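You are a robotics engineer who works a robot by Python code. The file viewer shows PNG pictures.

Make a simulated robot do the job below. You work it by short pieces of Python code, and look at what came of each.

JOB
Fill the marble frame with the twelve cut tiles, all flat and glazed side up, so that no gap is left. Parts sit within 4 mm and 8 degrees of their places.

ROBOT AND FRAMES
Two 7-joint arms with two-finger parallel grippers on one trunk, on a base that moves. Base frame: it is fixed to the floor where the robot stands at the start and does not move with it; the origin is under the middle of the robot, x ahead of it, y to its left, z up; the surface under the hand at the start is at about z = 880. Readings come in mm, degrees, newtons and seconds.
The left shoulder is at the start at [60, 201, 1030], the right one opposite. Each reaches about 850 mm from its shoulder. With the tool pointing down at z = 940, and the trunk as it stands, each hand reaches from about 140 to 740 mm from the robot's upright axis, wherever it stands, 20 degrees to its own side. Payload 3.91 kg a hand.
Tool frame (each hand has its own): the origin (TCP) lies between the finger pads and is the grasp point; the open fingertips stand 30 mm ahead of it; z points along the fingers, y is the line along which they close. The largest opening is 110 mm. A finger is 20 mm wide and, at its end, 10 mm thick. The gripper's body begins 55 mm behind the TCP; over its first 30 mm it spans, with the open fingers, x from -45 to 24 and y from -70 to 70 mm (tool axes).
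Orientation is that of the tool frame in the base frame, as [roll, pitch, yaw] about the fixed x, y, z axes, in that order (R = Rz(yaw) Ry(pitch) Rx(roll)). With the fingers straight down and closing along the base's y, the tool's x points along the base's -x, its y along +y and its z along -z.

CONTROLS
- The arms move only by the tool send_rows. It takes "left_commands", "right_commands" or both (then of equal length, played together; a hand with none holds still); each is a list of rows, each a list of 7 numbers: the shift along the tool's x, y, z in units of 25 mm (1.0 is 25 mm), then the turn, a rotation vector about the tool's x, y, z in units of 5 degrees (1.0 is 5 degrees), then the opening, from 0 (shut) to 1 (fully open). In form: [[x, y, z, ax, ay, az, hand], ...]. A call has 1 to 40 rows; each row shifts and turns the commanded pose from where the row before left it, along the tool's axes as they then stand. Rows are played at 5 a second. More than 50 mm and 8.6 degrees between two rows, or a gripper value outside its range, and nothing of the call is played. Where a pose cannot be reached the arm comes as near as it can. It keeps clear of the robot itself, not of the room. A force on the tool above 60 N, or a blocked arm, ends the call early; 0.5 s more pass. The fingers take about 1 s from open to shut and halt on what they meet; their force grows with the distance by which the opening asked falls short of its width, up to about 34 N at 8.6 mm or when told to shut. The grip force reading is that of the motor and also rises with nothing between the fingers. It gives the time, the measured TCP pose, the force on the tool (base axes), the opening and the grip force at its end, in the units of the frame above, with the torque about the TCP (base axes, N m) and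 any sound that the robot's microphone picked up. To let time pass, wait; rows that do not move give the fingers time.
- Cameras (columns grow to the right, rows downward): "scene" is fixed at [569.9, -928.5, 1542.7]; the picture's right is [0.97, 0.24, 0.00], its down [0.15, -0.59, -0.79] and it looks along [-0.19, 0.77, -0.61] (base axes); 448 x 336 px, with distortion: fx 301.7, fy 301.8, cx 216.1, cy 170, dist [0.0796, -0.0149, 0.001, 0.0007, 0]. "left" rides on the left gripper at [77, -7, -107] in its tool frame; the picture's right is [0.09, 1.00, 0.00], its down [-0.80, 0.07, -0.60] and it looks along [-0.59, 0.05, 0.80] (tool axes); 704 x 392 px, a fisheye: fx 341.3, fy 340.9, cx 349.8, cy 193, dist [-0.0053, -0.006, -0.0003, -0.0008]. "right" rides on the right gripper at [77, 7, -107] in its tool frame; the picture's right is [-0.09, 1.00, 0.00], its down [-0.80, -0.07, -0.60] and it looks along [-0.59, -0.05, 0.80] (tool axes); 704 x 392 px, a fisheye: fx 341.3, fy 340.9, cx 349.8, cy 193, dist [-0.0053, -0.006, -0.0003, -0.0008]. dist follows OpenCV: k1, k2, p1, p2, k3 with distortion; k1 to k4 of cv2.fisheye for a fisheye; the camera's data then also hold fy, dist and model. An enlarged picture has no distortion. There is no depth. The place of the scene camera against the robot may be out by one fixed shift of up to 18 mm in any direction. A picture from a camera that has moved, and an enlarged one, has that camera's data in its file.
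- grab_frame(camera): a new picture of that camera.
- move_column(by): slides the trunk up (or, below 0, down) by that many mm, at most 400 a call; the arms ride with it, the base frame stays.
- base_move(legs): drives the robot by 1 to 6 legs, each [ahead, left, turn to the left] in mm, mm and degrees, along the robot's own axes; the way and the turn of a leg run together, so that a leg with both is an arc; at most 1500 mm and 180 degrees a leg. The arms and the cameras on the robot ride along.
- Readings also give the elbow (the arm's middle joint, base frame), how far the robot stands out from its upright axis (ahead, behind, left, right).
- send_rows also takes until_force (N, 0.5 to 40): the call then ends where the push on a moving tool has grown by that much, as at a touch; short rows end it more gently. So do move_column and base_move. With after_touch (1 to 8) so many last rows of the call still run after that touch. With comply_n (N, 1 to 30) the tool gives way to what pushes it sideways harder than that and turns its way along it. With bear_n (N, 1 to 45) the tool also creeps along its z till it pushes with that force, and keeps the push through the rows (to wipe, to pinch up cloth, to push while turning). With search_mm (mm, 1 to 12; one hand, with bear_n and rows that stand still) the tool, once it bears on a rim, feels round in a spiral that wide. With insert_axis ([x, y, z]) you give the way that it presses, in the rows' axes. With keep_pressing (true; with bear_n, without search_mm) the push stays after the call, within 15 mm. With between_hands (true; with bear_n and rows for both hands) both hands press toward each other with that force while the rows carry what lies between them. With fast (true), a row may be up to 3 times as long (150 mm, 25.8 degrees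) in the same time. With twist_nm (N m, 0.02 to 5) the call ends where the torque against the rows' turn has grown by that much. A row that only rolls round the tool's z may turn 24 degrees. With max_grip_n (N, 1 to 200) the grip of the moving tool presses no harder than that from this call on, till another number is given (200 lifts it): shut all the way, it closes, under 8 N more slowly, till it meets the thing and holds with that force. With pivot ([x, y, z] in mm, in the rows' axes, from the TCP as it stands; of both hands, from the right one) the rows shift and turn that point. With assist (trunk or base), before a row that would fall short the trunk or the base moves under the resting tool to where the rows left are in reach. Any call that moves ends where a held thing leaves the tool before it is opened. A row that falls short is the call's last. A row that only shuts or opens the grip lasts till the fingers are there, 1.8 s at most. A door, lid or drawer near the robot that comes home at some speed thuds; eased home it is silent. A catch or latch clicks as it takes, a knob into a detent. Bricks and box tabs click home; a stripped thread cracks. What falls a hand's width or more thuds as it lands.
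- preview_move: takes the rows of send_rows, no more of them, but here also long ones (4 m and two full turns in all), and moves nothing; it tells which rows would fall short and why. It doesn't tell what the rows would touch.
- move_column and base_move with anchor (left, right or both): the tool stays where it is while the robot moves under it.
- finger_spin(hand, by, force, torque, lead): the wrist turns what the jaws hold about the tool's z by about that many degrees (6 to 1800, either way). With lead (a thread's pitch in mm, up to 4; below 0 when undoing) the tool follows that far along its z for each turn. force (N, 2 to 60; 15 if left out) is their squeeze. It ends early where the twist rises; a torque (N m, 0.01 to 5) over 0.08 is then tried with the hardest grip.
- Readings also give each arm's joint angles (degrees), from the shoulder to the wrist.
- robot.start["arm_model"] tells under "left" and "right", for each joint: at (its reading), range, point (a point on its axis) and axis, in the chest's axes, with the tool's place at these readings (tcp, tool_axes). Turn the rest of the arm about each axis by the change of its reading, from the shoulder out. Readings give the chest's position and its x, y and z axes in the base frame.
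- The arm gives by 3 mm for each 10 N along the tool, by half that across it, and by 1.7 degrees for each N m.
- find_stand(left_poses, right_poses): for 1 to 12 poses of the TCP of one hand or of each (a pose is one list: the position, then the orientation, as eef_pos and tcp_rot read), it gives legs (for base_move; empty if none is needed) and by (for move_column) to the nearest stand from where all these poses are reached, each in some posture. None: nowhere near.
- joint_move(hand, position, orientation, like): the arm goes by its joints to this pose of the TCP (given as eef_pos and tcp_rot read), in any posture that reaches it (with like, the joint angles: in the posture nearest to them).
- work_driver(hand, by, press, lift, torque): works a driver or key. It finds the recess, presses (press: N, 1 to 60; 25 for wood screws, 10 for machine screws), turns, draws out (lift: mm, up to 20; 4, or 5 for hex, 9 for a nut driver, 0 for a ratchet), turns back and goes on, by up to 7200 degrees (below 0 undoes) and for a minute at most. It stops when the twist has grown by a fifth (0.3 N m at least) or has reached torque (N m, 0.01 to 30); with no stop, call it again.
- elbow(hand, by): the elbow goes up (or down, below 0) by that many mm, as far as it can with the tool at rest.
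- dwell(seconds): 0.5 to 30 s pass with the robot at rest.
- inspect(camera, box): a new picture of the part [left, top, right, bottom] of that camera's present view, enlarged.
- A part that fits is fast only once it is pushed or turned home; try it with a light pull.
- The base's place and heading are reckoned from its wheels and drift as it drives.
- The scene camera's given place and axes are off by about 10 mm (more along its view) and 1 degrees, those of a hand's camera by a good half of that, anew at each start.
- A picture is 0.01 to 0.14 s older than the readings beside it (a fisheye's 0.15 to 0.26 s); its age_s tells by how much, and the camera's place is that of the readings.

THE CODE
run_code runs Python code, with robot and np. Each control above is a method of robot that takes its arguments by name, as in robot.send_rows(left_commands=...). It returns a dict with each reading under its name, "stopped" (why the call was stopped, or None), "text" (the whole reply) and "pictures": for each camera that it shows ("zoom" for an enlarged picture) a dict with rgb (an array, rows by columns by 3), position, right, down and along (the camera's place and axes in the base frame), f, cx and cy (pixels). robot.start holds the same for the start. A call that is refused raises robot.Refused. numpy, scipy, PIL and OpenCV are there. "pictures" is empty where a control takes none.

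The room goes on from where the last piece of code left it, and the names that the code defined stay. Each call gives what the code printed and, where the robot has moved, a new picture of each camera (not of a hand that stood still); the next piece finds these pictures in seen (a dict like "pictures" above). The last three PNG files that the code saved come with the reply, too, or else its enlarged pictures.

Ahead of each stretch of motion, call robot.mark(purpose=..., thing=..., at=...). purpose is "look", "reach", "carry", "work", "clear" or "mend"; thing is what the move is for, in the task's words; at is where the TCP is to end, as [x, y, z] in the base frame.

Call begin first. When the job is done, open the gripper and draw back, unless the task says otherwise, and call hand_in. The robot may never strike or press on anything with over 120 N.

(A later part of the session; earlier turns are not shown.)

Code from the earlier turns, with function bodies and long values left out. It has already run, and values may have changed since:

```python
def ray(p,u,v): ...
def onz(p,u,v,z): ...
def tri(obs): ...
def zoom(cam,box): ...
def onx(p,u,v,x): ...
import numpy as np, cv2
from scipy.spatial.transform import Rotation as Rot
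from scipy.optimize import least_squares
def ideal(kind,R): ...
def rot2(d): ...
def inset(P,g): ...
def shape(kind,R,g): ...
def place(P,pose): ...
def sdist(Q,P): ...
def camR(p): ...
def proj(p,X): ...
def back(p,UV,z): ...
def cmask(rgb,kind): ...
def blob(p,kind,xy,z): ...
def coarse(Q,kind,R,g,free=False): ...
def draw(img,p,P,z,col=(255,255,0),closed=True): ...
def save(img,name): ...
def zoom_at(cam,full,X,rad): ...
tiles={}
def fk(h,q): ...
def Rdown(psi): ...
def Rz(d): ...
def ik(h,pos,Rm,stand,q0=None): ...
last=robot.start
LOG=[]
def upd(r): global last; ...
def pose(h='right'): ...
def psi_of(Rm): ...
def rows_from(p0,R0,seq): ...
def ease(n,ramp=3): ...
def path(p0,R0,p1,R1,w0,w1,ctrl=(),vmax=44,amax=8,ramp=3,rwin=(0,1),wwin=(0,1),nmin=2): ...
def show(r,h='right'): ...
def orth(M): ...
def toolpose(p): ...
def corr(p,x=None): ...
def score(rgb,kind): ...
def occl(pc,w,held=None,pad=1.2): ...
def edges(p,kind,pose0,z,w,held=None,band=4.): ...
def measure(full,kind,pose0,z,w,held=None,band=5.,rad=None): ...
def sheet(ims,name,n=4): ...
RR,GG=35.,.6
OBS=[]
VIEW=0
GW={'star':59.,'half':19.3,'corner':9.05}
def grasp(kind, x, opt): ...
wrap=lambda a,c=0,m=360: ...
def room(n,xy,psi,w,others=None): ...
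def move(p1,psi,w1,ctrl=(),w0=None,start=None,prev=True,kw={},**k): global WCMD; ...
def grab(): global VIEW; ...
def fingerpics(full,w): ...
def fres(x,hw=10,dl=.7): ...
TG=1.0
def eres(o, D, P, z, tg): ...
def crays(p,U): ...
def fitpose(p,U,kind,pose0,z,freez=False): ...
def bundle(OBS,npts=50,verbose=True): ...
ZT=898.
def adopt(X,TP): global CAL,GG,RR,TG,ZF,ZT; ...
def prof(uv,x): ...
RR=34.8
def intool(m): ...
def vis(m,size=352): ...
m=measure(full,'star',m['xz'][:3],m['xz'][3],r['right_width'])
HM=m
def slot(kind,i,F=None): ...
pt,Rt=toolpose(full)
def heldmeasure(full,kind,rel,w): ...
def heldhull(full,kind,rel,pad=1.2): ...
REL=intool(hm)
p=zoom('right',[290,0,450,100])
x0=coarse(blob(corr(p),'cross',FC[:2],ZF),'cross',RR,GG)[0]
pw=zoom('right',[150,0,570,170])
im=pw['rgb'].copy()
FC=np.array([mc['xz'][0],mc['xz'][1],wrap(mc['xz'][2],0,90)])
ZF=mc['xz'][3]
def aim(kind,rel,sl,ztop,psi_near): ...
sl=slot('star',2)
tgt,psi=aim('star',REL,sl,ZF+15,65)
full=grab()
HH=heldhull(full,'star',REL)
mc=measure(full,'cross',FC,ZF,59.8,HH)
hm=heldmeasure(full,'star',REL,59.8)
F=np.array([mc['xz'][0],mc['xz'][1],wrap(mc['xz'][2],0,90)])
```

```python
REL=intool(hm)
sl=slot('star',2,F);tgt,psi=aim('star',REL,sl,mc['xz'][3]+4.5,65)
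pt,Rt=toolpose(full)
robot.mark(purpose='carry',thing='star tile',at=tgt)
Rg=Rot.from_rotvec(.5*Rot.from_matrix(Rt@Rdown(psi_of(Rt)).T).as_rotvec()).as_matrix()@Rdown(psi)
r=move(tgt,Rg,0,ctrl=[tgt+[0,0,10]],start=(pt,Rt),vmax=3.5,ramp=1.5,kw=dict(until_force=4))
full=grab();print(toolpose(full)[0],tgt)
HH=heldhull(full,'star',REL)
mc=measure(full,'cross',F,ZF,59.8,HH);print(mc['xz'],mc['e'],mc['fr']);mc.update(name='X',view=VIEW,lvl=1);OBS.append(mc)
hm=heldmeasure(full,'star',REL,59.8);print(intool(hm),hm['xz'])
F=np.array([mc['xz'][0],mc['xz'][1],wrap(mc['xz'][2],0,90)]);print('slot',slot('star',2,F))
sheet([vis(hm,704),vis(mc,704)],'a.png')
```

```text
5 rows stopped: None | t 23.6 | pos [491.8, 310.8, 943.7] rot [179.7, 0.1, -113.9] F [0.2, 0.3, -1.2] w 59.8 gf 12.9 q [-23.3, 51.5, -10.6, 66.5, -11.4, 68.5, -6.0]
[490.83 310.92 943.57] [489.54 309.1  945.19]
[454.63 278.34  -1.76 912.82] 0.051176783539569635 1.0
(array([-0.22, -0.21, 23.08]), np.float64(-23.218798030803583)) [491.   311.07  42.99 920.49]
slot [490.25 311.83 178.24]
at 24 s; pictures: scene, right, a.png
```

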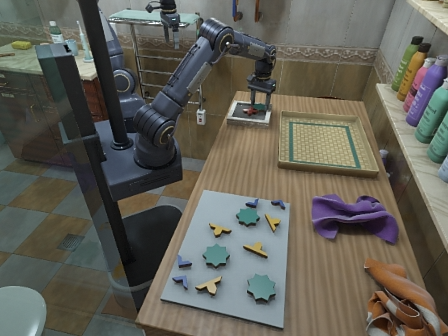

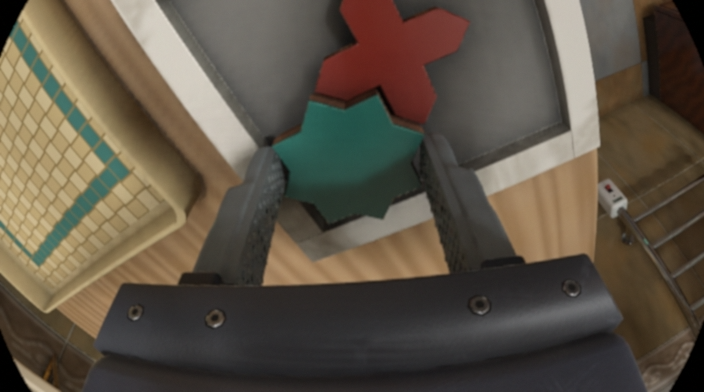

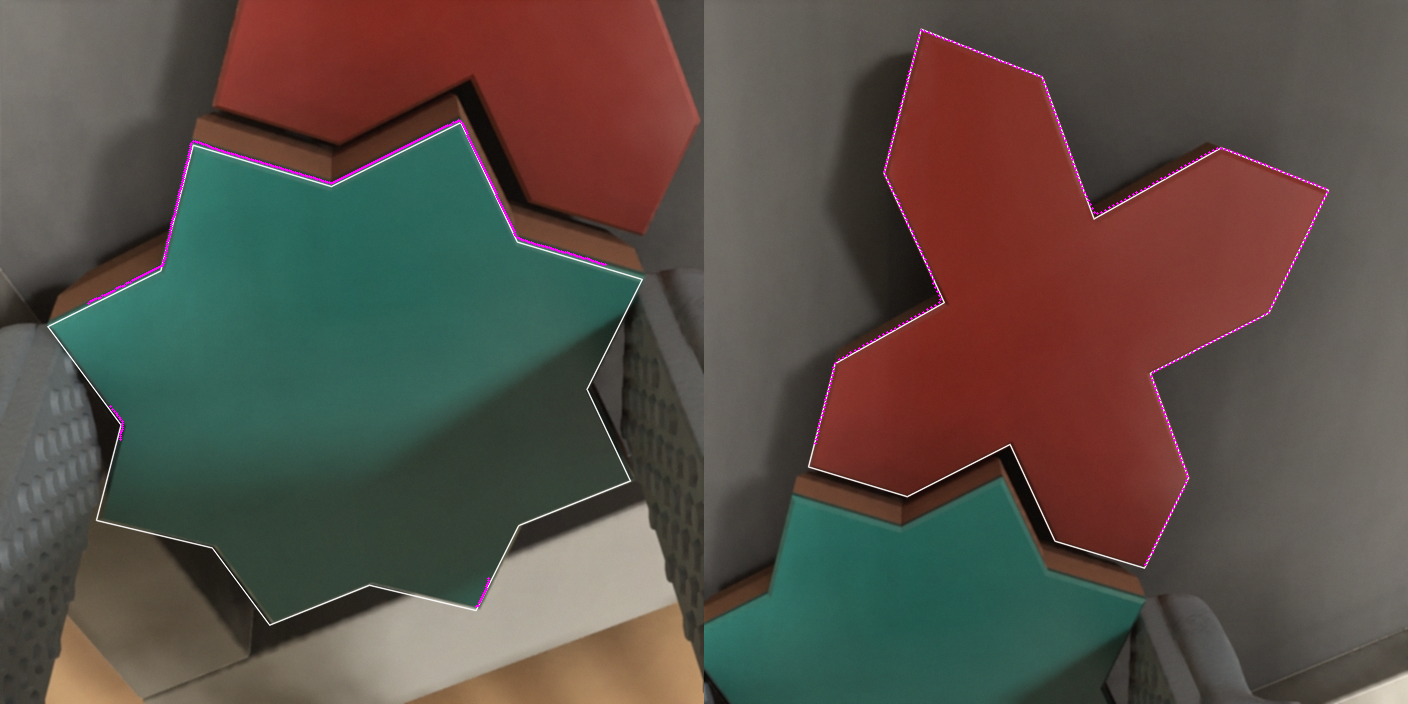

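```python
pt,Rt=toolpose(full);sl=slot('star',2,F)
d=np.array([sl[0]-hm['xz'][0],sl[1]-hm['xz'][1],-3.])
robot.mark(purpose='carry',thing='star tile',at=pt+d)
r=move(pt+d,Rt,0,start=(pt,Rt),vmax=1.6,ramp=1,kw=dict(until_force=3))
def look_frame(w,rel=None,kind=None):
    global full,F,mc,hm
    full=grab();HH=None if rel is None else heldhull(full,kind,rel)
    mc=measure(full,'cross',F,mc['xz'][3],w,HH);print('tool',toolpose(full)[0],'cross',mc['xz'],round(mc['e'],2),round(mc['fr'],2));mc.update(name='X',view=VIEW,lvl=1);OBS.append(mc)
    F=np.array([mc['xz'][0],mc['xz'][1],wrap(mc['xz'][2],0,90)])
    if rel is not None: hm=heldmeasure(full,kind,rel,w);print('held',intool(hm),hm['xz'],round(hm['e'],2))
look_frame(59.8,REL,'star');sl=slot('star',2,F);err=hm['xz'][:2]-sl[:2];h=hm['xz'][3]-mc['xz'][3];print('err',err,'h',h)
if np.abs(err).max()<1.5 and h<8:
    robot.mark(purpose='clear',thing='star tile',at=pt+d)
    r=upd(robot.send_rows(right_commands=[[0,0,0,0,0,0,70/110]]));WCMD=70;show(r);print(r['text'][-200:])
    look_frame(70);ms=measure(full,'star',slot('star',2,F),mc['xz'][3],70);print(ms['x'],ms['xz'],slot('star',2,F));save(vis(ms,704),'a.png')
```

```text
2 rows stopped: None | t 24.3 | pos [488.4, 309.0, 941.4] rot [179.8, 0.2, -113.9] F [0.1, 0.0, -0.1] w 59.8 gf 13.0 q [-23.4, 51.4, -10.6, 67.1, -11.5, 67.9, -5.8]
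tool [488.24 309.   941.33] cross [452.16 276.16  -1.85 913.63] 0.05 1.0
held (array([-0.27, -0.21, 23.16]), np.float64(-23.191541753165552)) [488.46 309.15  42.92 918.17] 0.1
err [ 0.64 -0.44] h 4.547105094920653
stopped: None | t 25.1 | pos [487.5, 308.8, 941.9] rot [179.8, 0.1, -113.9] F [-0.9, -1.2, -0.4] w 69.9 gf 0.1 q [-23.5, 51.4, -10.7, 67.1, -11.5, 67.9, -5.7]
 x, y, heading: [-0.8, 0.5, 39.3]
stands out: [623.0, 287.0, 395.0, 293.0]
chest position: [1.5, 2.0, 1029.9]
chest axes: [[0.7754, 0.6315, -0.0017], [-0.6315, 0.7754, -0.0007], [0.0009, 0.0016, 1.0]]
tool [488.48 309.31 941.58] cross [453.76 276.71  -1.69 914.88] 0.07 1.0
[489.18 309.69 177.94] [489.29 309.89 177.9  914.32] [489.33 310.25 178.31]
at 25 s; pictures: scene, right, a.png
```

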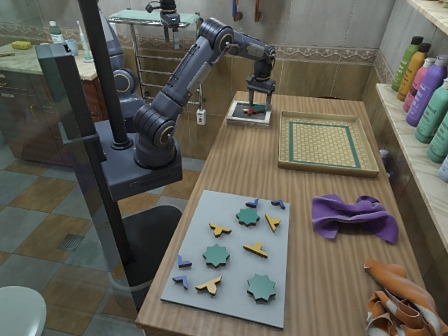

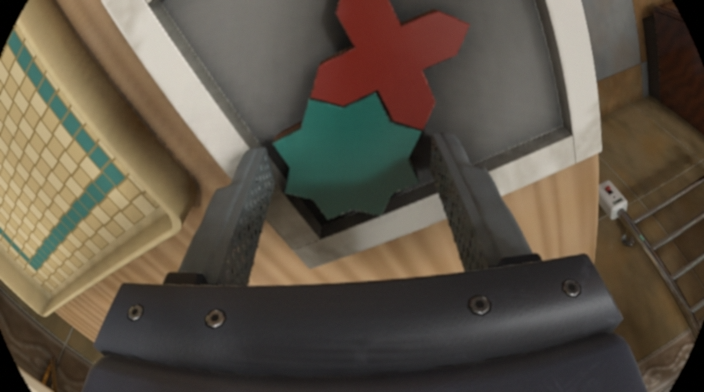

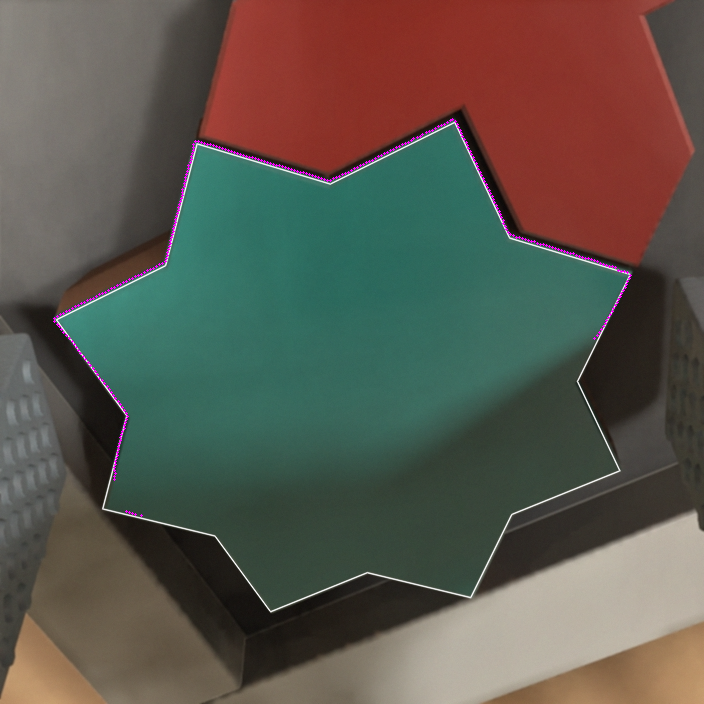

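```python
from scipy.ndimage import distance_transform_edt
def edges(p,kind,pose0,z,w,held=None,band=4.):
    pc=corr(p);sc=score(p['rgb'],kind);oc=occl(pc,w,held);H,W=sc.shape
    P=place(shape(kind,RR,GG),pose0);inn=np.zeros((H,W),np.uint8)
    Pi=place(shape(kind,RR,GG+(1.8 if band<2.5 else 0)),pose0)
    cv2.fillPoly(inn,[proj(pc,np.c_[Pi,np.full(len(P),z)]).astype(np.int32)],1)
    ok=(inn>0)&(oc==0);v=sc[ok]
    if len(v)<200: return np.zeros((0,2))
    if band<2.5:
        loc=cv2.GaussianBlur(sc*ok,(0,0),5)/(cv2.GaussianBlur(ok.astype(np.float32),(0,0),5)+1e-6)
        idx=distance_transform_edt(~ok,return_distances=False,return_indices=True)
        th=np.maximum(.5*loc[idx[0],idx[1]],{'star':.025,'half':.12,'corner':.025,'cross':.08}[kind])
    else: th=np.full(sc.shape,(.33 if kind in('star','corner') else .5)*np.percentile(v,70))
    m=cv2.morphologyEx((sc>th).astype(np.uint8),cv2.MORPH_OPEN,np.ones((3,3),np.uint8))
    cs,_=cv2.findContours(m,cv2.RETR_EXTERNAL,cv2.CHAIN_APPROX_NONE);keep=[]
    for c in cs:
        if cv2.contourArea(c)<200: continue
        t=np.zeros((H,W),np.uint8);cv2.drawContours(t,[c],0,1,-1)
        if (t&inn).sum()>.2*t.sum(): keep.append(c[:,0])
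    if not keep: return np.zeros((0,2))
    U=np.vstack(keep);U=U[(oc[U[:,1],U[:,0]]==0)&(U.min(1)>2)&(U[:,0]<W-3)&(U[:,1]<H-3)]
    gy,gx=np.gradient(sc);g=np.c_[gx[U[:,1],U[:,0]],gy[U[:,1],U[:,0]]];gn=np.linalg.norm(g,axis=1)+1e-9
    U=U-g/gn[:,None]*np.clip((sc-th)[U[:,1],U[:,0]]/gn,0,1)[:,None]
    if len(U)==0: return U
    return U[np.abs(sdist(back(pc,U,z)[:,:2],P))<band]
ms=measure(full,'star',slot('star',2,F),mc['xz'][3],70);print(ms['x'],ms['xz'],ms['e'],ms['fr'],slot('star',2,F));save(vis(ms,704),'a.png')
ms.update(name='F_star2',view=VIEW,lvl=1);OBS.append(ms)
del tiles['s1']
FC=np.array([453.5,277.3,-1.76]);ZF=914.6
TRK=[]
def go_hover(n,opt,pc=0):
    global cur,full,tgt
    k,x=tiles[n];xy,psi=grasp(k,x,opt);psi=wrap(psi,pc);w=GW[k]+14;cur=dict(n=n,k=k,psi=psi,w=w,opt=opt)
    if len(tiles)>1: print('room',room(n,xy,psi,w),'psi',psi)
    pt,Rt=toolpose(full);tgt=np.r_[xy,ZT+30+22]
    robot.mark(purpose='reach',thing=NAME[k],at=[*xy,ZT+25])
    r=move(tgt,psi,w,ctrl=[np.r_[pt[:2],max(pt[2]+15,985)],np.r_[pt[:2]*.97+xy*.03,1010],np.r_[xy*.96+pt[:2]*.04,1000],tgt+[0,0,18]],start=(pt,Rt),rwin=(.03,.97),wwin=(.1,.5))
    return see_tile()
def see_tile(band=7):
    global full,mt
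    full=grab();n,k=cur['n'],cur['k']
    mt=measure(full,k,tiles[n][1],ZT,last['right_width'],band=band);mt.update(name=n,view=VIEW)
    pt=toolpose(full)[0];xz=mt['xz'];print('tile',xz,'was',tiles[n][1],'e',round(mt['e'],2),'fr',round(mt['fr'],2),'n',len(mt['U']),'tool',pt,'tgt',tgt)
    TRK.append((n,np.array(tgt),pt,np.array(last['right_eef_pos']),pt-xz[[0,1,3]]))
    save(vis(mt,500),'a.png');return mt
NAME={'star':'star tile','half':'half cross tile','corner':'corner tile'}
GW['star']=60
go_hover('s3',-1);OBS.append(mt)
```

```text
[489.09 309.57 178.03] [489.33 309.99 178.02 914.06] 0.11107784205990928 0.9881656804733728 [489.33 310.25 178.31]
room (np.float64(16.1), 'h2') psi -12.642856511341506
22 rows stopped: None | t 30.8 | pos [459.0, -482.0, 951.5] rot [179.8, 0.2, 167.3] F [0.7, -0.8, 0.2] w 73.2 gf 0.1 q [44.8, 24.4, -65.6, 85.3, 30.2, 65.9, -60.9]
tile [ 458.6  -483.73   10.    904.27] was [ 456.72 -484.47    9.86] e 0.07 fr 0.98 n 314 tool [ 458.87 -480.41  951.87] tgt [ 456.72 -484.47  954.37]
at 31 s; pictures: scene, right, a.png
```

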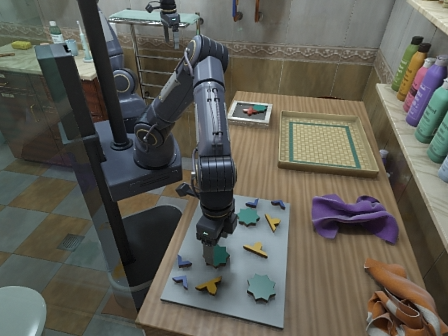

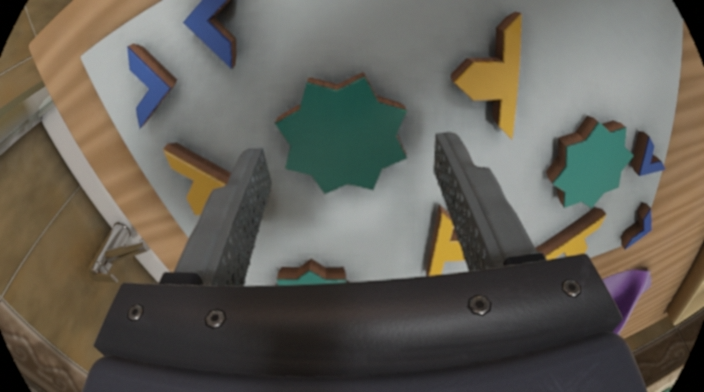

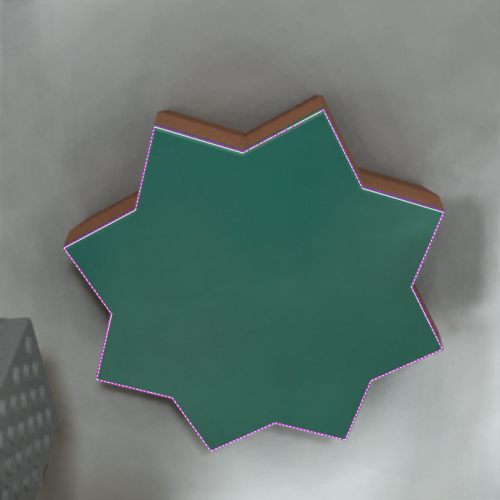

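```python
ROWS=[]
def move(p1,psi,w1,ctrl=(),w0=None,start=None,prev=True,kw={},pre=[],**k):
    global WCMD
    p0,R0=start or pose()
    rows,seq=path(p0,R0,np.array(p1,float),psi,WCMD if w0 is None else w0,w1,ctrl,**k);rows=pre+rows
    if prev:
        t=robot.preview_move(right_commands=rows)['text']
        if 'every row is in reach' not in t: print(t);raise Exception('unreachable')
    r=upd(robot.send_rows(right_commands=rows,**kw));WCMD=w1;ROWS.append((VIEW,rows));print(len(rows),'rows',end=' ');show(r)
    for l in r['text'].split('\n'):
        if 'sound' in l or 'heard' in l or 'thud' in l or 'click' in l: print(l)
    return r
for n in ['h2','c1','c2','h1','s2']:
    k,x=tiles[n];m=measure(full,k,x,ZT,73,band=6);print(n,m['xz'],x,round(m['e'],2),round(m['fr'],2));m.update(name=n,view=VIEW);OBS.append(m)
def halftilt(Rt,psi,k=.5): return Rot.from_rotvec(k*Rot.from_matrix(Rt@Rdown(psi_of(Rt)).T).as_rotvec()).as_matrix()@Rdown(psi)
OV=5.3
def descend():
    global tgt
    k=cur['k'];xz=mt['xz'];xy,psi=grasp(k,xz,cur['opt']);psi=wrap(psi,cur['psi'],45 if k=='star' else 360)
    tgt=np.r_[xy,xz[3]+30-OV];pt,Rt=toolpose(full)
    robot.mark(purpose='reach',thing=NAME[k],at=tgt)
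    move(tgt,halftilt(Rt,psi),WCMD,ctrl=[tgt+[0,0,16],tgt+[0,0,9]],start=(pt,Rt),vmax=10,ramp=2)
    see_tile();return grasp_err()
def grasp_err():
    k=cur['k'];xz=mt['xz'];xy,psi=grasp(k,xz,cur['opt']);pt,Rt=toolpose(full)
    d=Rt.T@(np.r_[xy,xz[3]]-pt);e=np.r_[d[:2],30-d[2],wrap(psi-psi_of(Rt),0,45 if k=='star' else 360)];print('dx,dy,overlap,dpsi',e);return e
def close(f=15):
    global WCMD,REL
    r=upd(robot.send_rows(right_commands=[[0,0,0,0,0,0,0]],max_grip_n=f));WCMD=0;show(r)
    see_tile(4);REL=intool(mt);print('REL',REL);return grasp_err()
e=descend()
if abs(e[0])<2 and abs(e[1])<2.5 and 4.2<e[2]<6.8: close()
```

```text
h2 [ 452.6  -391.73  259.14  901.37] [ 449.74 -393.48  259.06] 0.13 0.82
c1 [ 402.96 -552.35  201.03  903.53] [ 400.71 -552.6   200.85] 0.04 1.0
c2 [ 376.49 -532.39  381.73  903.28] [ 374.41 -532.49  381.59] 0.02 1.0
h1 [ 463.73 -567.64  306.18  890.35] [ 454.09 -556.93  305.97] 0.05 0.76
s2 [ 519.59 -339.66   47.54  905.06] [ 518.85 -340.25   47.37] 0.12 1.0
4 rows stopped: None | t 32.2 | pos [458.5, -485.2, 929.2] rot [179.8, 0.2, 167.3] F [1.3, 0.1, -0.1] w 73.2 gf 0.0 q [47.9, 26.8, -63.2, 86.1, 32.6, 63.4, -62.8]
tile [ 458.34 -484.42   10.01  902.85] was [ 456.72 -484.47    9.86] e 0.08 fr 1.0 n 313 tool [ 457.78 -484.16  928.56] tgt [ 458.6  -483.73  928.97]
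dx,dy,overlap,dpsi [-0.64 -0.25  4.29 -0.03]
stopped: None | t 33.5 | pos [457.7, -485.6, 930.1] rot [179.8, 0.2, 167.3] F [-0.5, 0.4, 1.2] w 60.3 gf 12.9 q [48.0, 26.7, -63.2, 86.1, 32.6, 63.5, -62.9]
tile [ 458.34 -486.01    9.49  903.03] was [ 456.72 -484.47    9.86] e 0.08 fr 0.99 n 344 tool [ 457.84 -485.87  929.08] tgt [ 458.6  -483.73  928.97]
REL (array([-0.54, -0.12, 26.06]), np.float64(22.016896904995008))
dx,dy,overlap,dpsi [-0.54 -0.12  3.94 -0.48]
at 33 s; pictures: scene, right, a.png
```

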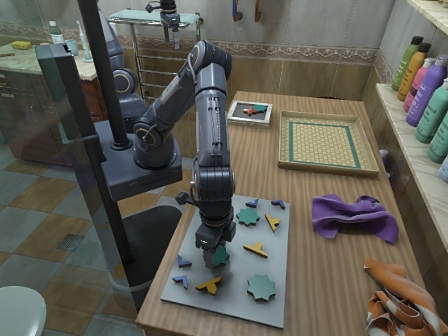

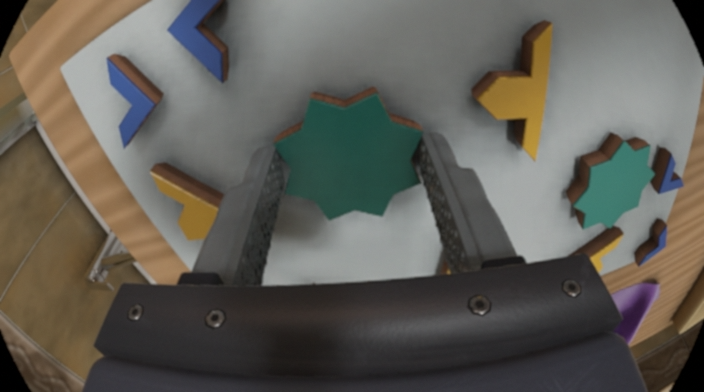

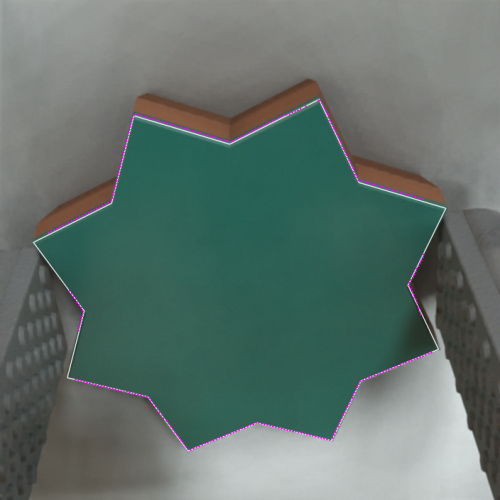

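```python
OBS=[m for m in OBS if not(m['name']=='h1' and m['view']>0)]
pc=corr(full);pt,Rt=pc['tool'];ims=[]
for s in(-1,1):
    uv=proj(pc,Rt@[0,s*30,26]+pt)[0];p=zoom('right',[uv[0]-28,uv[1]-28,uv[0]+28,uv[1]+28]);im=np.clip(p['rgb']*1.8,0,255).astype(np.uint8)
    y=s*(60.1/2+.78)
    for z in (30,REL[0][2]): draw(im,corr(p),np.array([[10,y+s*6,z],[10,y,z],[-10,y,z]])@Rt.T+pt,0,(255,255,0) if z==30 else (255,0,0),False)
    ims.append(im)
sheet(ims,'f.png')
```

```text
at 33 s; pictures: f.png
```

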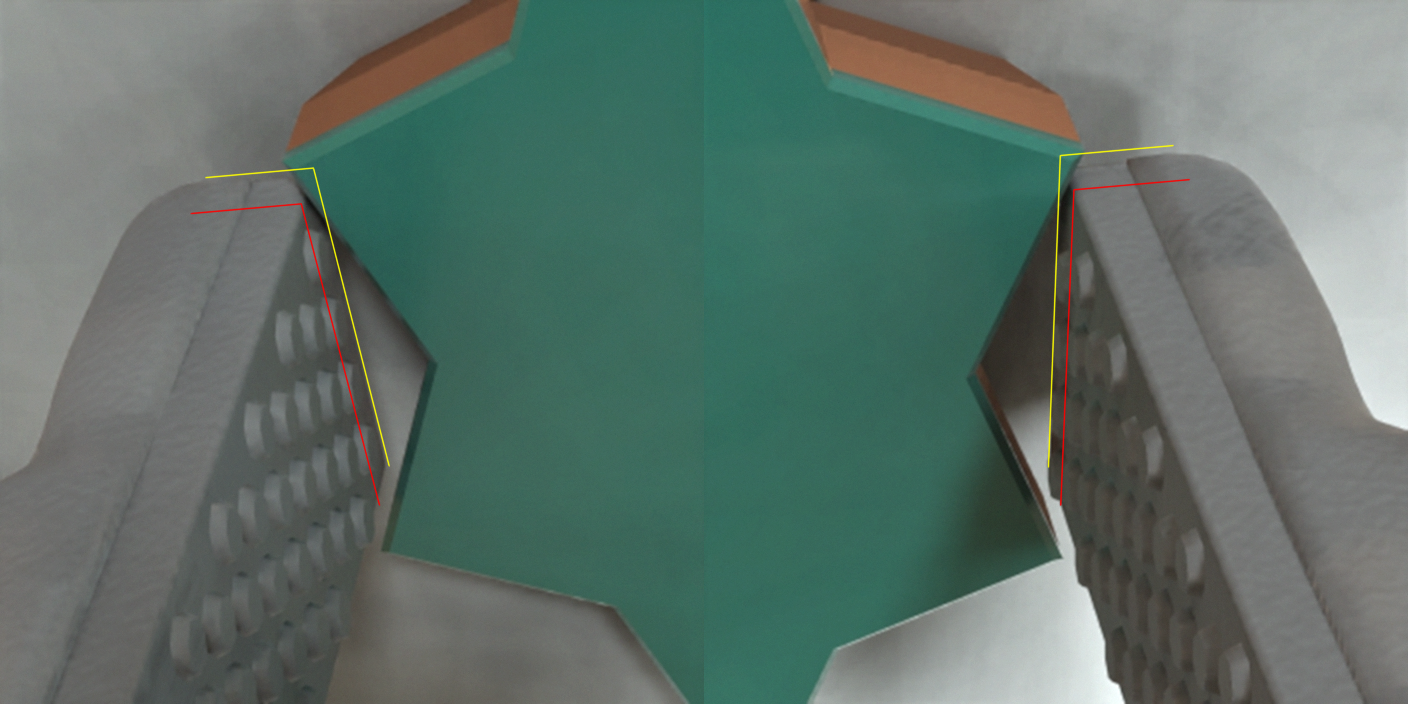

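```python
PLACED={('star',2):np.array([0,-.3,-.3])}  # offsets from the ideal place (dx,dy,dtheta)
def carry(i,psin,h=24):
    global tgt,F
    k=cur['k'];cur['i']=i;sl=slot(k,i,FC);tgt,psi=aim(k,REL,sl,ZF+h,psin);cur['ppsi']=psi;print('psi',psi)
    pt,Rt=toolpose(full)
    robot.mark(purpose='carry',thing=NAME[k],at=tgt-[0,0,h-6])
    move(tgt,psi,0,ctrl=[pt+[0,0,40],np.r_[pt[:2]*.98+tgt[:2]*.02,1010],np.r_[tgt[:2]*.95+pt[:2]*.05,1015],tgt+[0,0,20]],start=(pt,Rt),rwin=(.04,.97))
    F=FC.copy();tiles.pop(cur['n'],None)
    return see_frame()
def see_frame(held=True,pic=True):
    global full,F,ZN,hm,REL,MS
    full=grab();w=last['right_width'];k=cur['k'];ims=[];HH=None
    if held:
        hm=heldmeasure(full,k,REL,w);print('held',intool(hm),'e',round(hm['e'],2),'fr',round(hm['fr'],2),len(hm['U']));ims.append(vis(hm))
        HH=heldhull(full,k,intool(hm))
    MS={}
    m=measure(full,'cross',FC,ZF,w,HH,band=6)
    if m and len(m['U'])>60: MS[('cross',0)]=m
    for key,off in PLACED.items():
        if key[0]!='star': continue
        try: m=measure(full,'star',slot('star',key[1],FC)+off,ZF,w,HH,band=5)
        except Exception as ex: print(key,repr(ex)[:80]);m=None
        if m and len(m['U'])>60: MS[key]=m
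    # joint fit with one common height
    keys=list(MS);D=[(corr(MS[q]['p'])['position'],crays(MS[q]['p'],MS[q]['U'])@camR(corr(MS[q]['p'])).T) for q in keys]
    f=lambda x:np.concatenate([eres(o,d,place(shape(q[0],RR,GG),x[1+3*j:4+3*j]),x[0],TG) for j,(q,(o,d)) in enumerate(zip(keys,D))])
    s=least_squares(f,np.r_[ZF,np.concatenate([MS[q]['x'] for q in keys])],loss='soft_l1',f_scale=.15);ZN=s.x[0]
    for j,q in enumerate(keys): MS[q]['xj']=s.x[1+3*j:4+3*j]
    if ('cross',0) in MS: F=MS[('cross',0)]['xj'].copy();F[2]=wrap(F[2],0,90)
    print('tool',toolpose(full)[0],'tgt',tgt,'F',F,'Z',round(ZN,2))
    for q in keys:
        m=MS[q];ims.append(vis(m))
        print('  ',q,'own z',round(m['xz'][3]-ZN,2),'e',round(m['e'],2),'fr',round(m['fr'],2),len(m['U']),'off',(m['xj']-slot(*q,F)) if q[0]!='cross' else '')
    if pic: sheet(ims,'a.png')
    TRK.append(('F',np.array(tgt),toolpose(full)[0],np.array(last['right_eef_pos']),toolpose(full)[0]-np.r_[F[:2],ZN]))
    if held:
        sl=slot(k,cur['i'],F);e=np.r_[hm['xz'][:2]-sl[:2],wrap(hm['xz'][2]-sl[2],0,45 if k=='star' else 360),hm['xz'][3]-ZN];print('ERR x,y,th,h',e);return e
e=carry(1,20)
```

```text
psi 21.223103095004987
21 rows stopped: None | t 38.5 | pos [484.9, 240.6, 965.8] rot [-179.7, 0.1, -159.0] F [0.5, -0.8, -0.9] w 60.0 gf 12.5 q [-20.3, 39.3, -8.3, 81.4, -16.1, 65.3, 39.3]
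held (array([-0.34, -0.05, 25.96]), np.float64(22.165052177672663)) e 0.08 fr 0.99 350
tool [484.27 240.13 964.91] tgt [486.45 241.6  964.66] F [452.31 276.59  -1.64] Z 915.28
   ('cross', 0) own z 0.36 e 0.08 fr 1.0 397 off 
   ('star', 2) own z -0.47 e 0.09 fr 1.0 421 off [-0.01 -0.59 -0.39]
ERR x,y,th,h [-1.19 -0.95 -0.13 23.66]
at 39 s; pictures: scene, right, a.png
```

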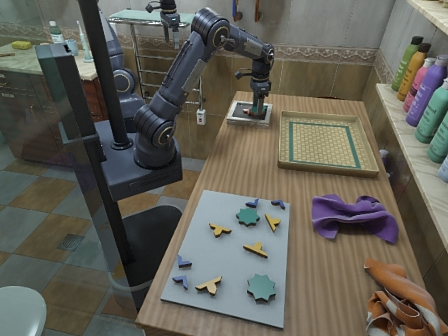

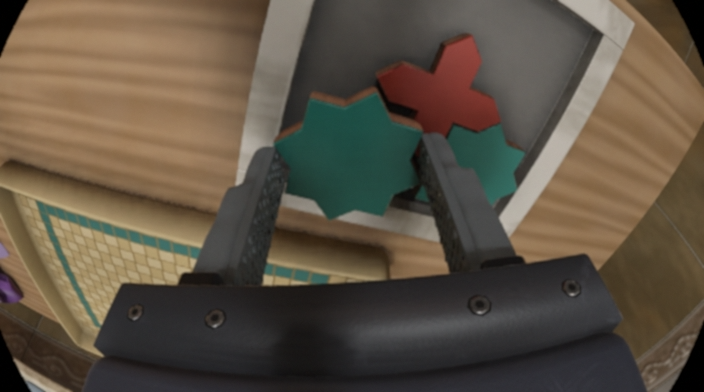

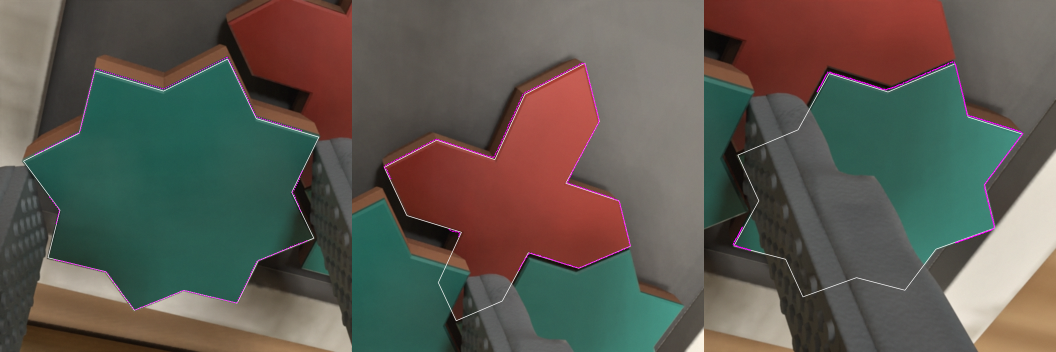

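```python
def insert(e,hgoal=None,off=(0,0,0),uf=3):
    global tgt,REL
    REL=intool(hm);hgoal=30-REL[0][2]+1.2 if hgoal is None else hgoal
    pt,Rt=toolpose(full);xz=hm['xz'];c=np.array([xz[0],xz[1],xz[3]]);dth=off[2]-e[2]
    Rg=halftilt(Rt,psi_of(Rt)+dth,.6 if e[3]>14 else 1)
    tgt=c+[off[0]-e[0],off[1]-e[1],hgoal-e[3]]-Rg@REL[0]
    robot.mark(purpose='carry',thing=NAME[cur['k']],at=tgt);dz=e[3]-hgoal
    if dz>10: r=move(tgt,Rg,0,ctrl=[tgt+[0,0,dz-3],tgt+[0,0,dz-6],tgt+[0,0,dz-9]],start=(pt,Rt),vmax=4,ramp=2,rwin=(0,.45),kw=dict(until_force=uf))
    else: r=move(tgt,Rg,0,ctrl=[tgt+[0,0,dz*.7]],start=(pt,Rt),vmax=2,ramp=1,kw=dict(until_force=uf))
    return see_frame()
PLACED[('star',2)]=np.array([0,-.5,-.35])
e=insert(e)
```

```text
7 rows stopped: None | t 40.2 | pos [487.6, 242.4, 945.9] rot [-179.7, 0.1, -159.0] F [0.3, -0.3, 0.3] w 60.0 gf 12.6 q [-19.6, 41.2, -8.5, 81.9, -16.1, 62.8, 39.3]
held (array([-0.31, -0.05, 25.85]), np.float64(22.14666852561996)) e 0.08 fr 1.0 351
tool [487.49 241.09 946.76] tgt [485.49 241.03 946.48] F [453.   275.49  -1.71] Z 915.14
   ('cross', 0) own z 0.26 e 0.06 fr 1.0 373 off 
   ('star', 2) own z -0.3 e 0.1 fr 0.99 419 off [ 0.08 -0.48 -0.41]
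ERR x,y,th,h [ 1.3   1.12 -0.14  5.77]
at 40 s; pictures: scene, right, a.png
```

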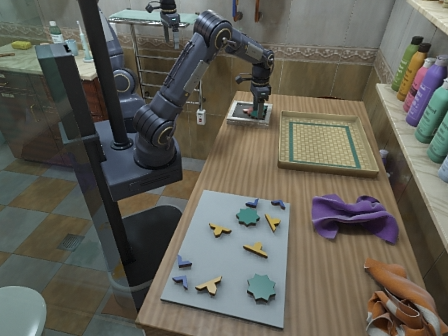

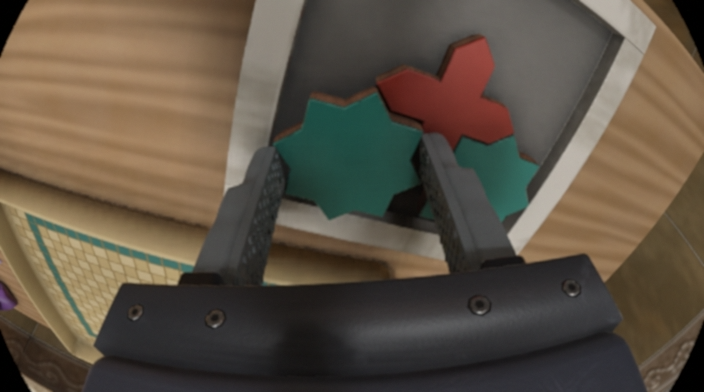

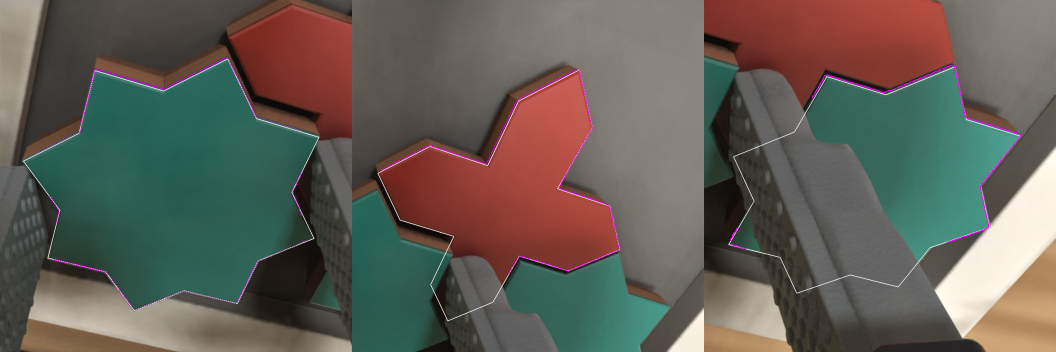

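```python
RD=[]  # (number of calls so far, reading from the picture)
def grab():
    global VIEW
    VIEW+=1;p=robot.grab_frame(camera='right')['pictures']['right'];RD.append((len(ROWS),VIEW,*toolpose(p)));return p
def release(e=None,gain=.8,dw=9,lift=22):
    global WCMD,tgt
    pt,Rt=toolpose(full);w=last['right_width']+dw;pre=[]
    if e is not None:
        d=Rt.T@np.array([-e[0]*gain,-e[1]*gain,0])/25;pre=[[*map(float,d),0,0,0,0],[0]*7]
    pre.append([0,0,0,0,0,0,w/110]);tgt=pt+[0,0,lift]
    robot.mark(purpose='clear',thing=NAME[cur['k']],at=tgt)
    move(tgt,Rt,w,w0=w,start=(pt,Rt),vmax=12,ramp=1.5,pre=pre)
    PLACED[(cur['k'],cur['i'])]=np.zeros(3)
    see_frame(False)
release(e)
```

```text
5 rows stopped: None | t 41.8 | pos [485.5, 242.2, 968.4] rot [-179.9, 0.2, -158.6] F [-0.4, -0.3, -0.6] w 69.2 gf 0.1 q [-20.3, 39.4, -8.2, 80.7, -15.8, 65.8, 38.8]
tool [485.29 242.08 967.02] tgt [487.49 241.09 968.76] F [453.02 276.89  -1.68] Z 917.63
   ('cross', 0) own z 0.7 e 0.08 fr 1.0 315 off 
   ('star', 2) own z -0.32 e 0.1 fr 0.97 338 off [ 0.   -0.36 -0.32]
   ('star', 1) own z -0.09 e 0.08 fr 1.0 346 off [-0.05  0.11  0.31]
at 42 s; pictures: scene, right, a.png
```

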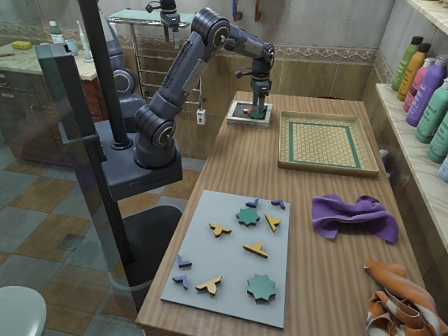

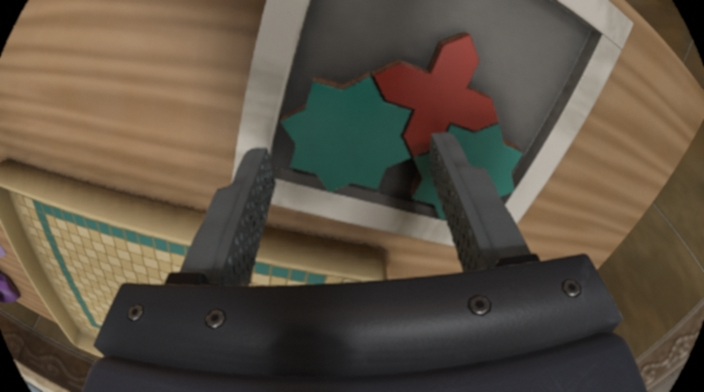

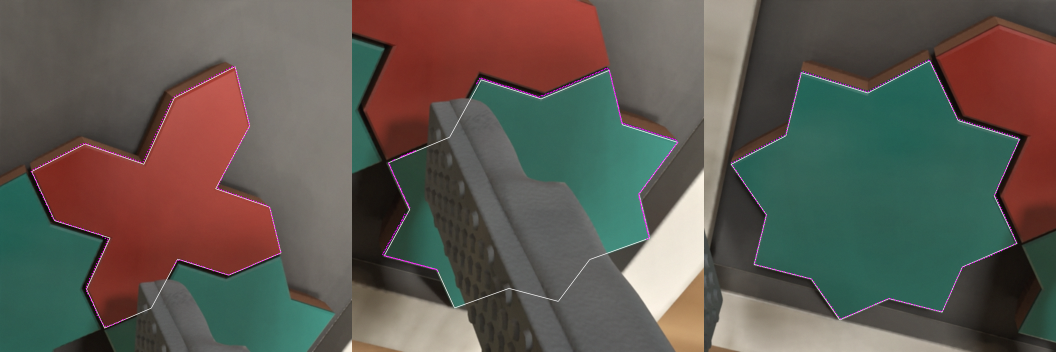

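```python
PLACED[('star',1)]=np.array([0,.1,.3]);FC=np.array([453.2,276.8,-1.72]);ZF=915.2
for q,m in MS.items():
    m.update(name='X' if q[0]=='cross' else 'F_star%d'%q[1],view=VIEW,lvl=1);OBS.append(m)
def close(f=15):
    global WCMD,REL
    r=upd(robot.send_rows(right_commands=[[0,0,0,0,0,0,0]],max_grip_n=f));WCMD=0;show(r);ROWS.append((VIEW,[[0]*7]))
    see_tile(4);REL=intool(mt);print('REL',REL);return grasp_err()
OV=5.8
go_hover('s4',-1);OBS.append(mt)
assert mt['fr']>.7 and mt['e']<.16
e=descend()
if mt['fr']>.7 and abs(e[0])<2 and abs(e[1])<2.5 and 4.2<e[2]<7: close()
```

```text
room (np.float64(34.0), 'h3') psi 4.847997964699857
22 rows stopped: None | t 47.5 | pos [571.0, -547.2, 952.7] rot [-180.0, 0.3, -175.1] F [-0.2, 0.9, -0.2] w 74.9 gf 0.1 q [70.0, 38.4, -37.3, 46.8, 25.1, 80.0, -62.5]
tile [ 574.54 -545.95   27.55  903.96] was [ 572.02 -545.97   27.35] e 0.06 fr 0.92 n 293 tool [ 571.45 -546.19  951.59] tgt [ 572.02 -545.97  954.37]
4 rows stopped: None | t 48.7 | pos [576.1, -547.1, 931.1] rot [-179.9, 0.3, -175.2] F [-1.1, -0.3, -0.1] w 74.9 gf 0.2 q [70.1, 40.2, -36.7, 47.5, 25.5, 77.6, -62.3]
tile [ 573.71 -545.82   27.63  901.49] was [ 572.02 -545.97   27.35] e 0.07 fr 0.92 n 284 tool [ 575.09 -545.27  929.54] tgt [ 574.54 -545.95  928.16]
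dx,dy,overlap,dpsi [ 1.48 -0.47  1.96  0.22]
at 49 s; pictures: scene, right, a.png
```

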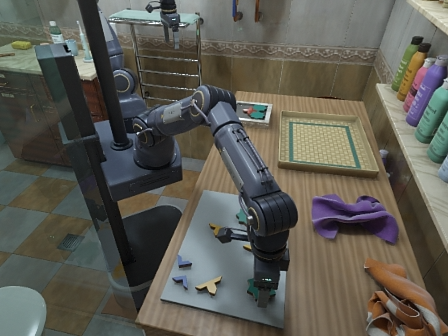

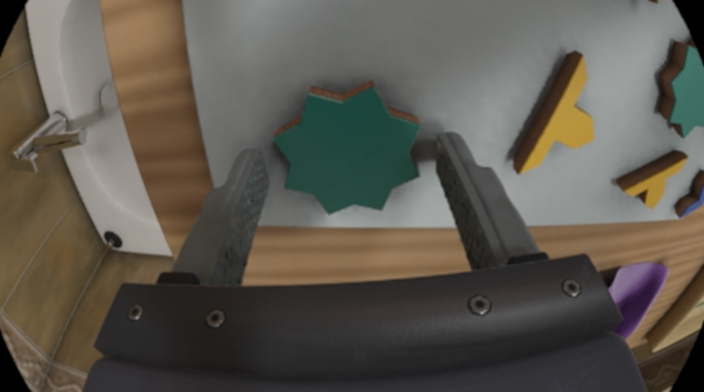

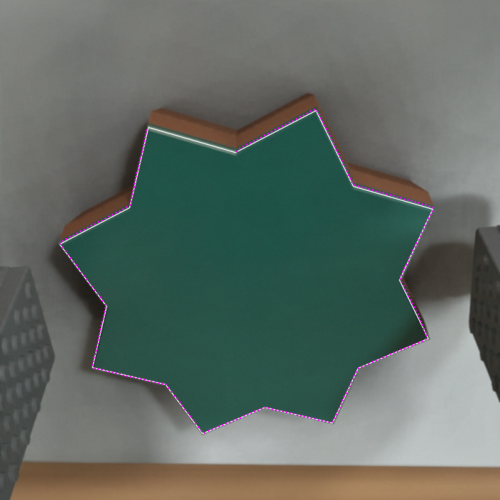

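```python
def integ(p,Rm,rows):
    for r_ in rows:
        p=p+Rm@(np.array(r_[:3])*25);Rm=Rm@Rot.from_rotvec(np.radians(np.array(r_[3:6])*5.)).as_matrix()
    return p,Rm
print(len(TRK),len(ROWS))
ref={'s3':np.array([457.7,-484.5,902.8]),'s4':np.array([573,-545.9,902.6]),'F':np.r_[FC[:2],ZF]}
TRUE=np.array([t[4]+ref[t[0]] for t in TRK]);READ=np.array([(t[2]+t[3])/2 for t in TRK])
def chain(x):
    p=x[:3].copy();Rm=Rot.from_rotvec(np.radians(x[3:6])).as_matrix()@Rdown(-12.7);out=[(p,Rm)]
    for v,rows in ROWS: p,Rm=integ(p,Rm,rows);out.append((p,Rm))
    return out
s=least_squares(lambda x:np.r_[(np.array([c[0] for c in chain(x)])-READ).ravel(),x[3:]/.3],np.r_[READ[0],0,0,0]);C=chain(s.x)
for t,c,tr,rd in zip(TRK,C,TRUE,READ): print(t[0],'read-cmd',rd-c[0],'true-cmd',tr-c[0],'true-read',tr-rd,'read-tgt',rd-t[1],'true-tgt',tr-t[1],Rot.from_matrix(c[1]).as_euler('xyz',degrees=True))
for l in LOG[-8:]: print(l['right_tcp_rot'],l['right_joint angles'],l['chest position'],l['chest axes'][2])
```

```text
8 6
Traceback (most recent call last):
  File "code39", line 13, in <module>
    s=least_squares(lambda x:np.r_[(np.array([c[0] for c in chain(x)])-READ).ravel(),x[3:]/.3],np.r_[READ[0],0,0,0]);C=chain(s.x)
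  File "code39", line 13, in <lambda>
    s=least_squares(lambda x:np.r_[(np.array([c[0] for c in chain(x)])-READ).ravel(),x[3:]/.3],np.r_[READ[0],0,0,0]);C=chain(s.x)
                                    ~~~~~~~~~~~~~~~~~~~~~~~~~~~~~~~~~~^~~~~
ValueError: operands could not be broadcast together with shapes (7,3) (8,3)
at 49 s; pictures: none, as the robot has not moved
```

```python
ROWS.insert(1,(0,[[0]*7]))
s=least_squares(lambda x:np.r_[(np.array([c[0] for c in chain(x)])-READ).ravel(),x[3:]/.3],np.r_[READ[0],0,0,0]);C=chain(s.x)
for t,c,tr,rd in zip(TRK,C,TRUE,READ): print(t[0],'read-cmd',rd-c[0],'true-cmd',tr-c[0],'true-read',tr-rd,'read-tgt',rd-t[1],'true-tgt',tr-t[1],Rot.from_matrix(c[1]).as_euler('xyz',degrees=True))
for l in LOG[-8:]: print(l['right_tcp_rot'],l['right_joint angles'],l['chest position'],l['chest axes'][2])
```

```text
s3 read-cmd [ 0.95  1.29 -0.28] true-cmd [-0.02  1.32 -1.57] true-read [-0.97  0.03 -1.29] read-tgt [ 2.21  3.26 -2.69] true-tgt [ 1.24  3.29 -3.97] [179.72  -0.04 167.47]
s3 read-cmd [ 0.45  1.09 -0.18] true-cmd [-0.55  1.53 -0.55] true-read [-1.    0.44 -0.37] read-tgt [-0.46 -0.95 -0.09] true-tgt [-1.47 -0.51 -0.46] [179.8   -0.07 167.53]
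s3 read-cmd [0.09 0.03 0.53] true-cmd [-0.48  1.41 -0.21] true-read [-0.56  1.37 -0.74] read-tgt [-0.83 -2.    0.62] true-tgt [-1.39 -0.63 -0.11] [179.8   -0.07 167.53]
F read-cmd [-0.94 -1.37  0.67] true-cmd [-0.37 -1.39  0.14] true-read [ 0.57 -0.02 -0.53] read-tgt [-1.86 -1.24  0.7 ] true-tgt [-1.29 -1.27  0.17] [ 179.99   -0.02 -158.72]
F read-cmd [ 0.86 -0.98  0.07] true-cmd [ 1.   -0.32  0.55] true-read [0.14 0.65 0.49] read-tgt [ 2.05  0.71 -0.15] true-tgt [2.2  1.37 0.34] [ 179.88   -0.04 -158.58]
F read-cmd [-0.32  0.46 -0.55] true-cmd [-0.25  0.32 -3.66] true-read [ 0.07 -0.15 -3.12] read-tgt [-2.1   1.05 -1.05] true-tgt [-2.03  0.9  -4.16] [ 179.88   -0.04 -158.58]
s4 read-cmd [-1.23 -0.37 -0.94] true-cmd [-2.54  0.19 -2.85] true-read [-1.31  0.56 -1.91] read-tgt [-0.79 -0.73 -2.23] true-tgt [-2.11 -0.17 -4.14] [ 179.82   -0.05 -175.15]
s4 read-cmd [ 0.14 -0.16  0.68] true-cmd [-1.07  0.68  1.01] true-read [-1.22  0.84  0.33] read-tgt [ 1.06 -0.24  2.16] true-tgt [-0.16  0.6   2.49] [ 179.83   -0.12 -174.94]
[179.8, 0.2, 167.3] [44.8, 24.4, -65.6, 85.3, 30.2, 65.9, -60.9] [0.8, 0.1, 1029.5] [0.0009, -0.0001, 1.0]
[179.8, 0.2, 167.3] [47.9, 26.8, -63.2, 86.1, 32.6, 63.4, -62.8] [0.9, 0.1, 1029.5] [0.001, -0.0002, 1.0]
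[179.8, 0.2, 167.3] [48.0, 26.7, -63.2, 86.1, 32.6, 63.5, -62.9] [0.8, 0.2, 1029.5] [0.0009, -0.0001, 1.0]
[-179.7, 0.1, -159.0] [-20.3, 39.3, -8.3, 81.4, -16.1, 65.3, 39.3] [0.8, 0.7, 1029.6] [0.0009, 0.0014, 1.0]
[-179.7, 0.1, -159.0] [-19.6, 41.2, -8.5, 81.9, -16.1, 62.8, 39.3] [0.8, 0.8, 1029.6] [0.0009, 0.0014, 1.0]
[-179.9, 0.2, -158.6] [-20.3, 39.4, -8.2, 80.7, -15.8, 65.8, 38.8] [0.8, 0.7, 1029.6] [0.0009, 0.0014, 1.0]
[-180.0, 0.3, -175.1] [70.0, 38.4, -37.3, 46.8, 25.1, 80.0, -62.5] [1.4, -0.9, 1030.7] [0.0011, -0.0004, 1.0]
[-179.9, 0.3, -175.2] [70.1, 40.2, -36.7, 47.5, 25.5, 77.6, -62.3] [1.4, -0.9, 1030.7] [0.0011, -0.0004, 1.0]
at 49 s; pictures: none, as the robot has not moved
```

```python
CMD=C[-1];HIST=[]
def send(rows,prev=False,**kw):
    global CMD,WCMD
    if prev:
        t=robot.preview_move(right_commands=rows)['text']
        if 'every row is in reach' not in t: print(t);raise Exception('unreachable')
    r=upd(robot.send_rows(right_commands=rows,**kw));WCMD=rows[-1][6]*110;ROWS.append((VIEW,rows))
    CMD=integ(*CMD,rows) if r['stopped'] is None else pose()
    print(len(rows),'rows',end=' ');show(r);print('   read-cmd',np.array(r['right_eef_pos'])-CMD[0])
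    known=('clock','left','right','trunk','robot x','stands','chest')
    for l in r['text'].split('\n'):
        if not l.startswith(known): print('!!',l)
    return r
def move(p1,psi,w1,ctrl=(),w0=None,kw={},pre=[],post=[],**k):
    p0,R0=integ(*CMD,pre)
    rows,seq=path(p0,R0,np.array(p1,float),psi,WCMD if w0 is None else w0,w1,ctrl,**k)
    return send(pre+rows+post,prev=True,**kw)
def close(f=15,e=None):
    global REL
    rows=[[0,0,0,0,0,0,0]]
    if e is not None: rows=[[e[0]/25,e[1]/25,(OV-e[2])/25,0,0,-e[3]/5,WCMD/110]]+rows
    send([[float(x) for x in r_] for r_ in rows],max_grip_n=f)
    see_tile(4);REL=intool(mt);print('REL',REL);return grasp_err()
OV=5.5
robot.mark(purpose='reach',thing='star tile',at=CMD[0]-[0,0,3.5])
e=close(15,e)
```

```text
2 rows stopped: None | t 50.2 | pos [573.8, -548.3, 928.8] rot [179.9, 0.0, -174.6] F [-0.3, 0.1, 0.9] w 60.4 gf 12.8 q [70.4, 40.4, -36.6, 47.5, 25.4, 77.6, -63.0]
   read-cmd [-0.21 -1.68  2.7 ]
tile [ 574.83 -547.66   27.5   902.98] was [ 572.02 -545.97   27.35] e 0.08 fr 0.9 n 306 tool [ 573.76 -547.75  927.66] tgt [ 574.54 -545.95  928.16]
REL (array([-1.14, -0.08, 24.67]), np.float64(22.12919640755362))
dx,dy,overlap,dpsi [-1.14 -0.08  5.33 -0.37]
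at 50 s; pictures: scene, right, a.png
```

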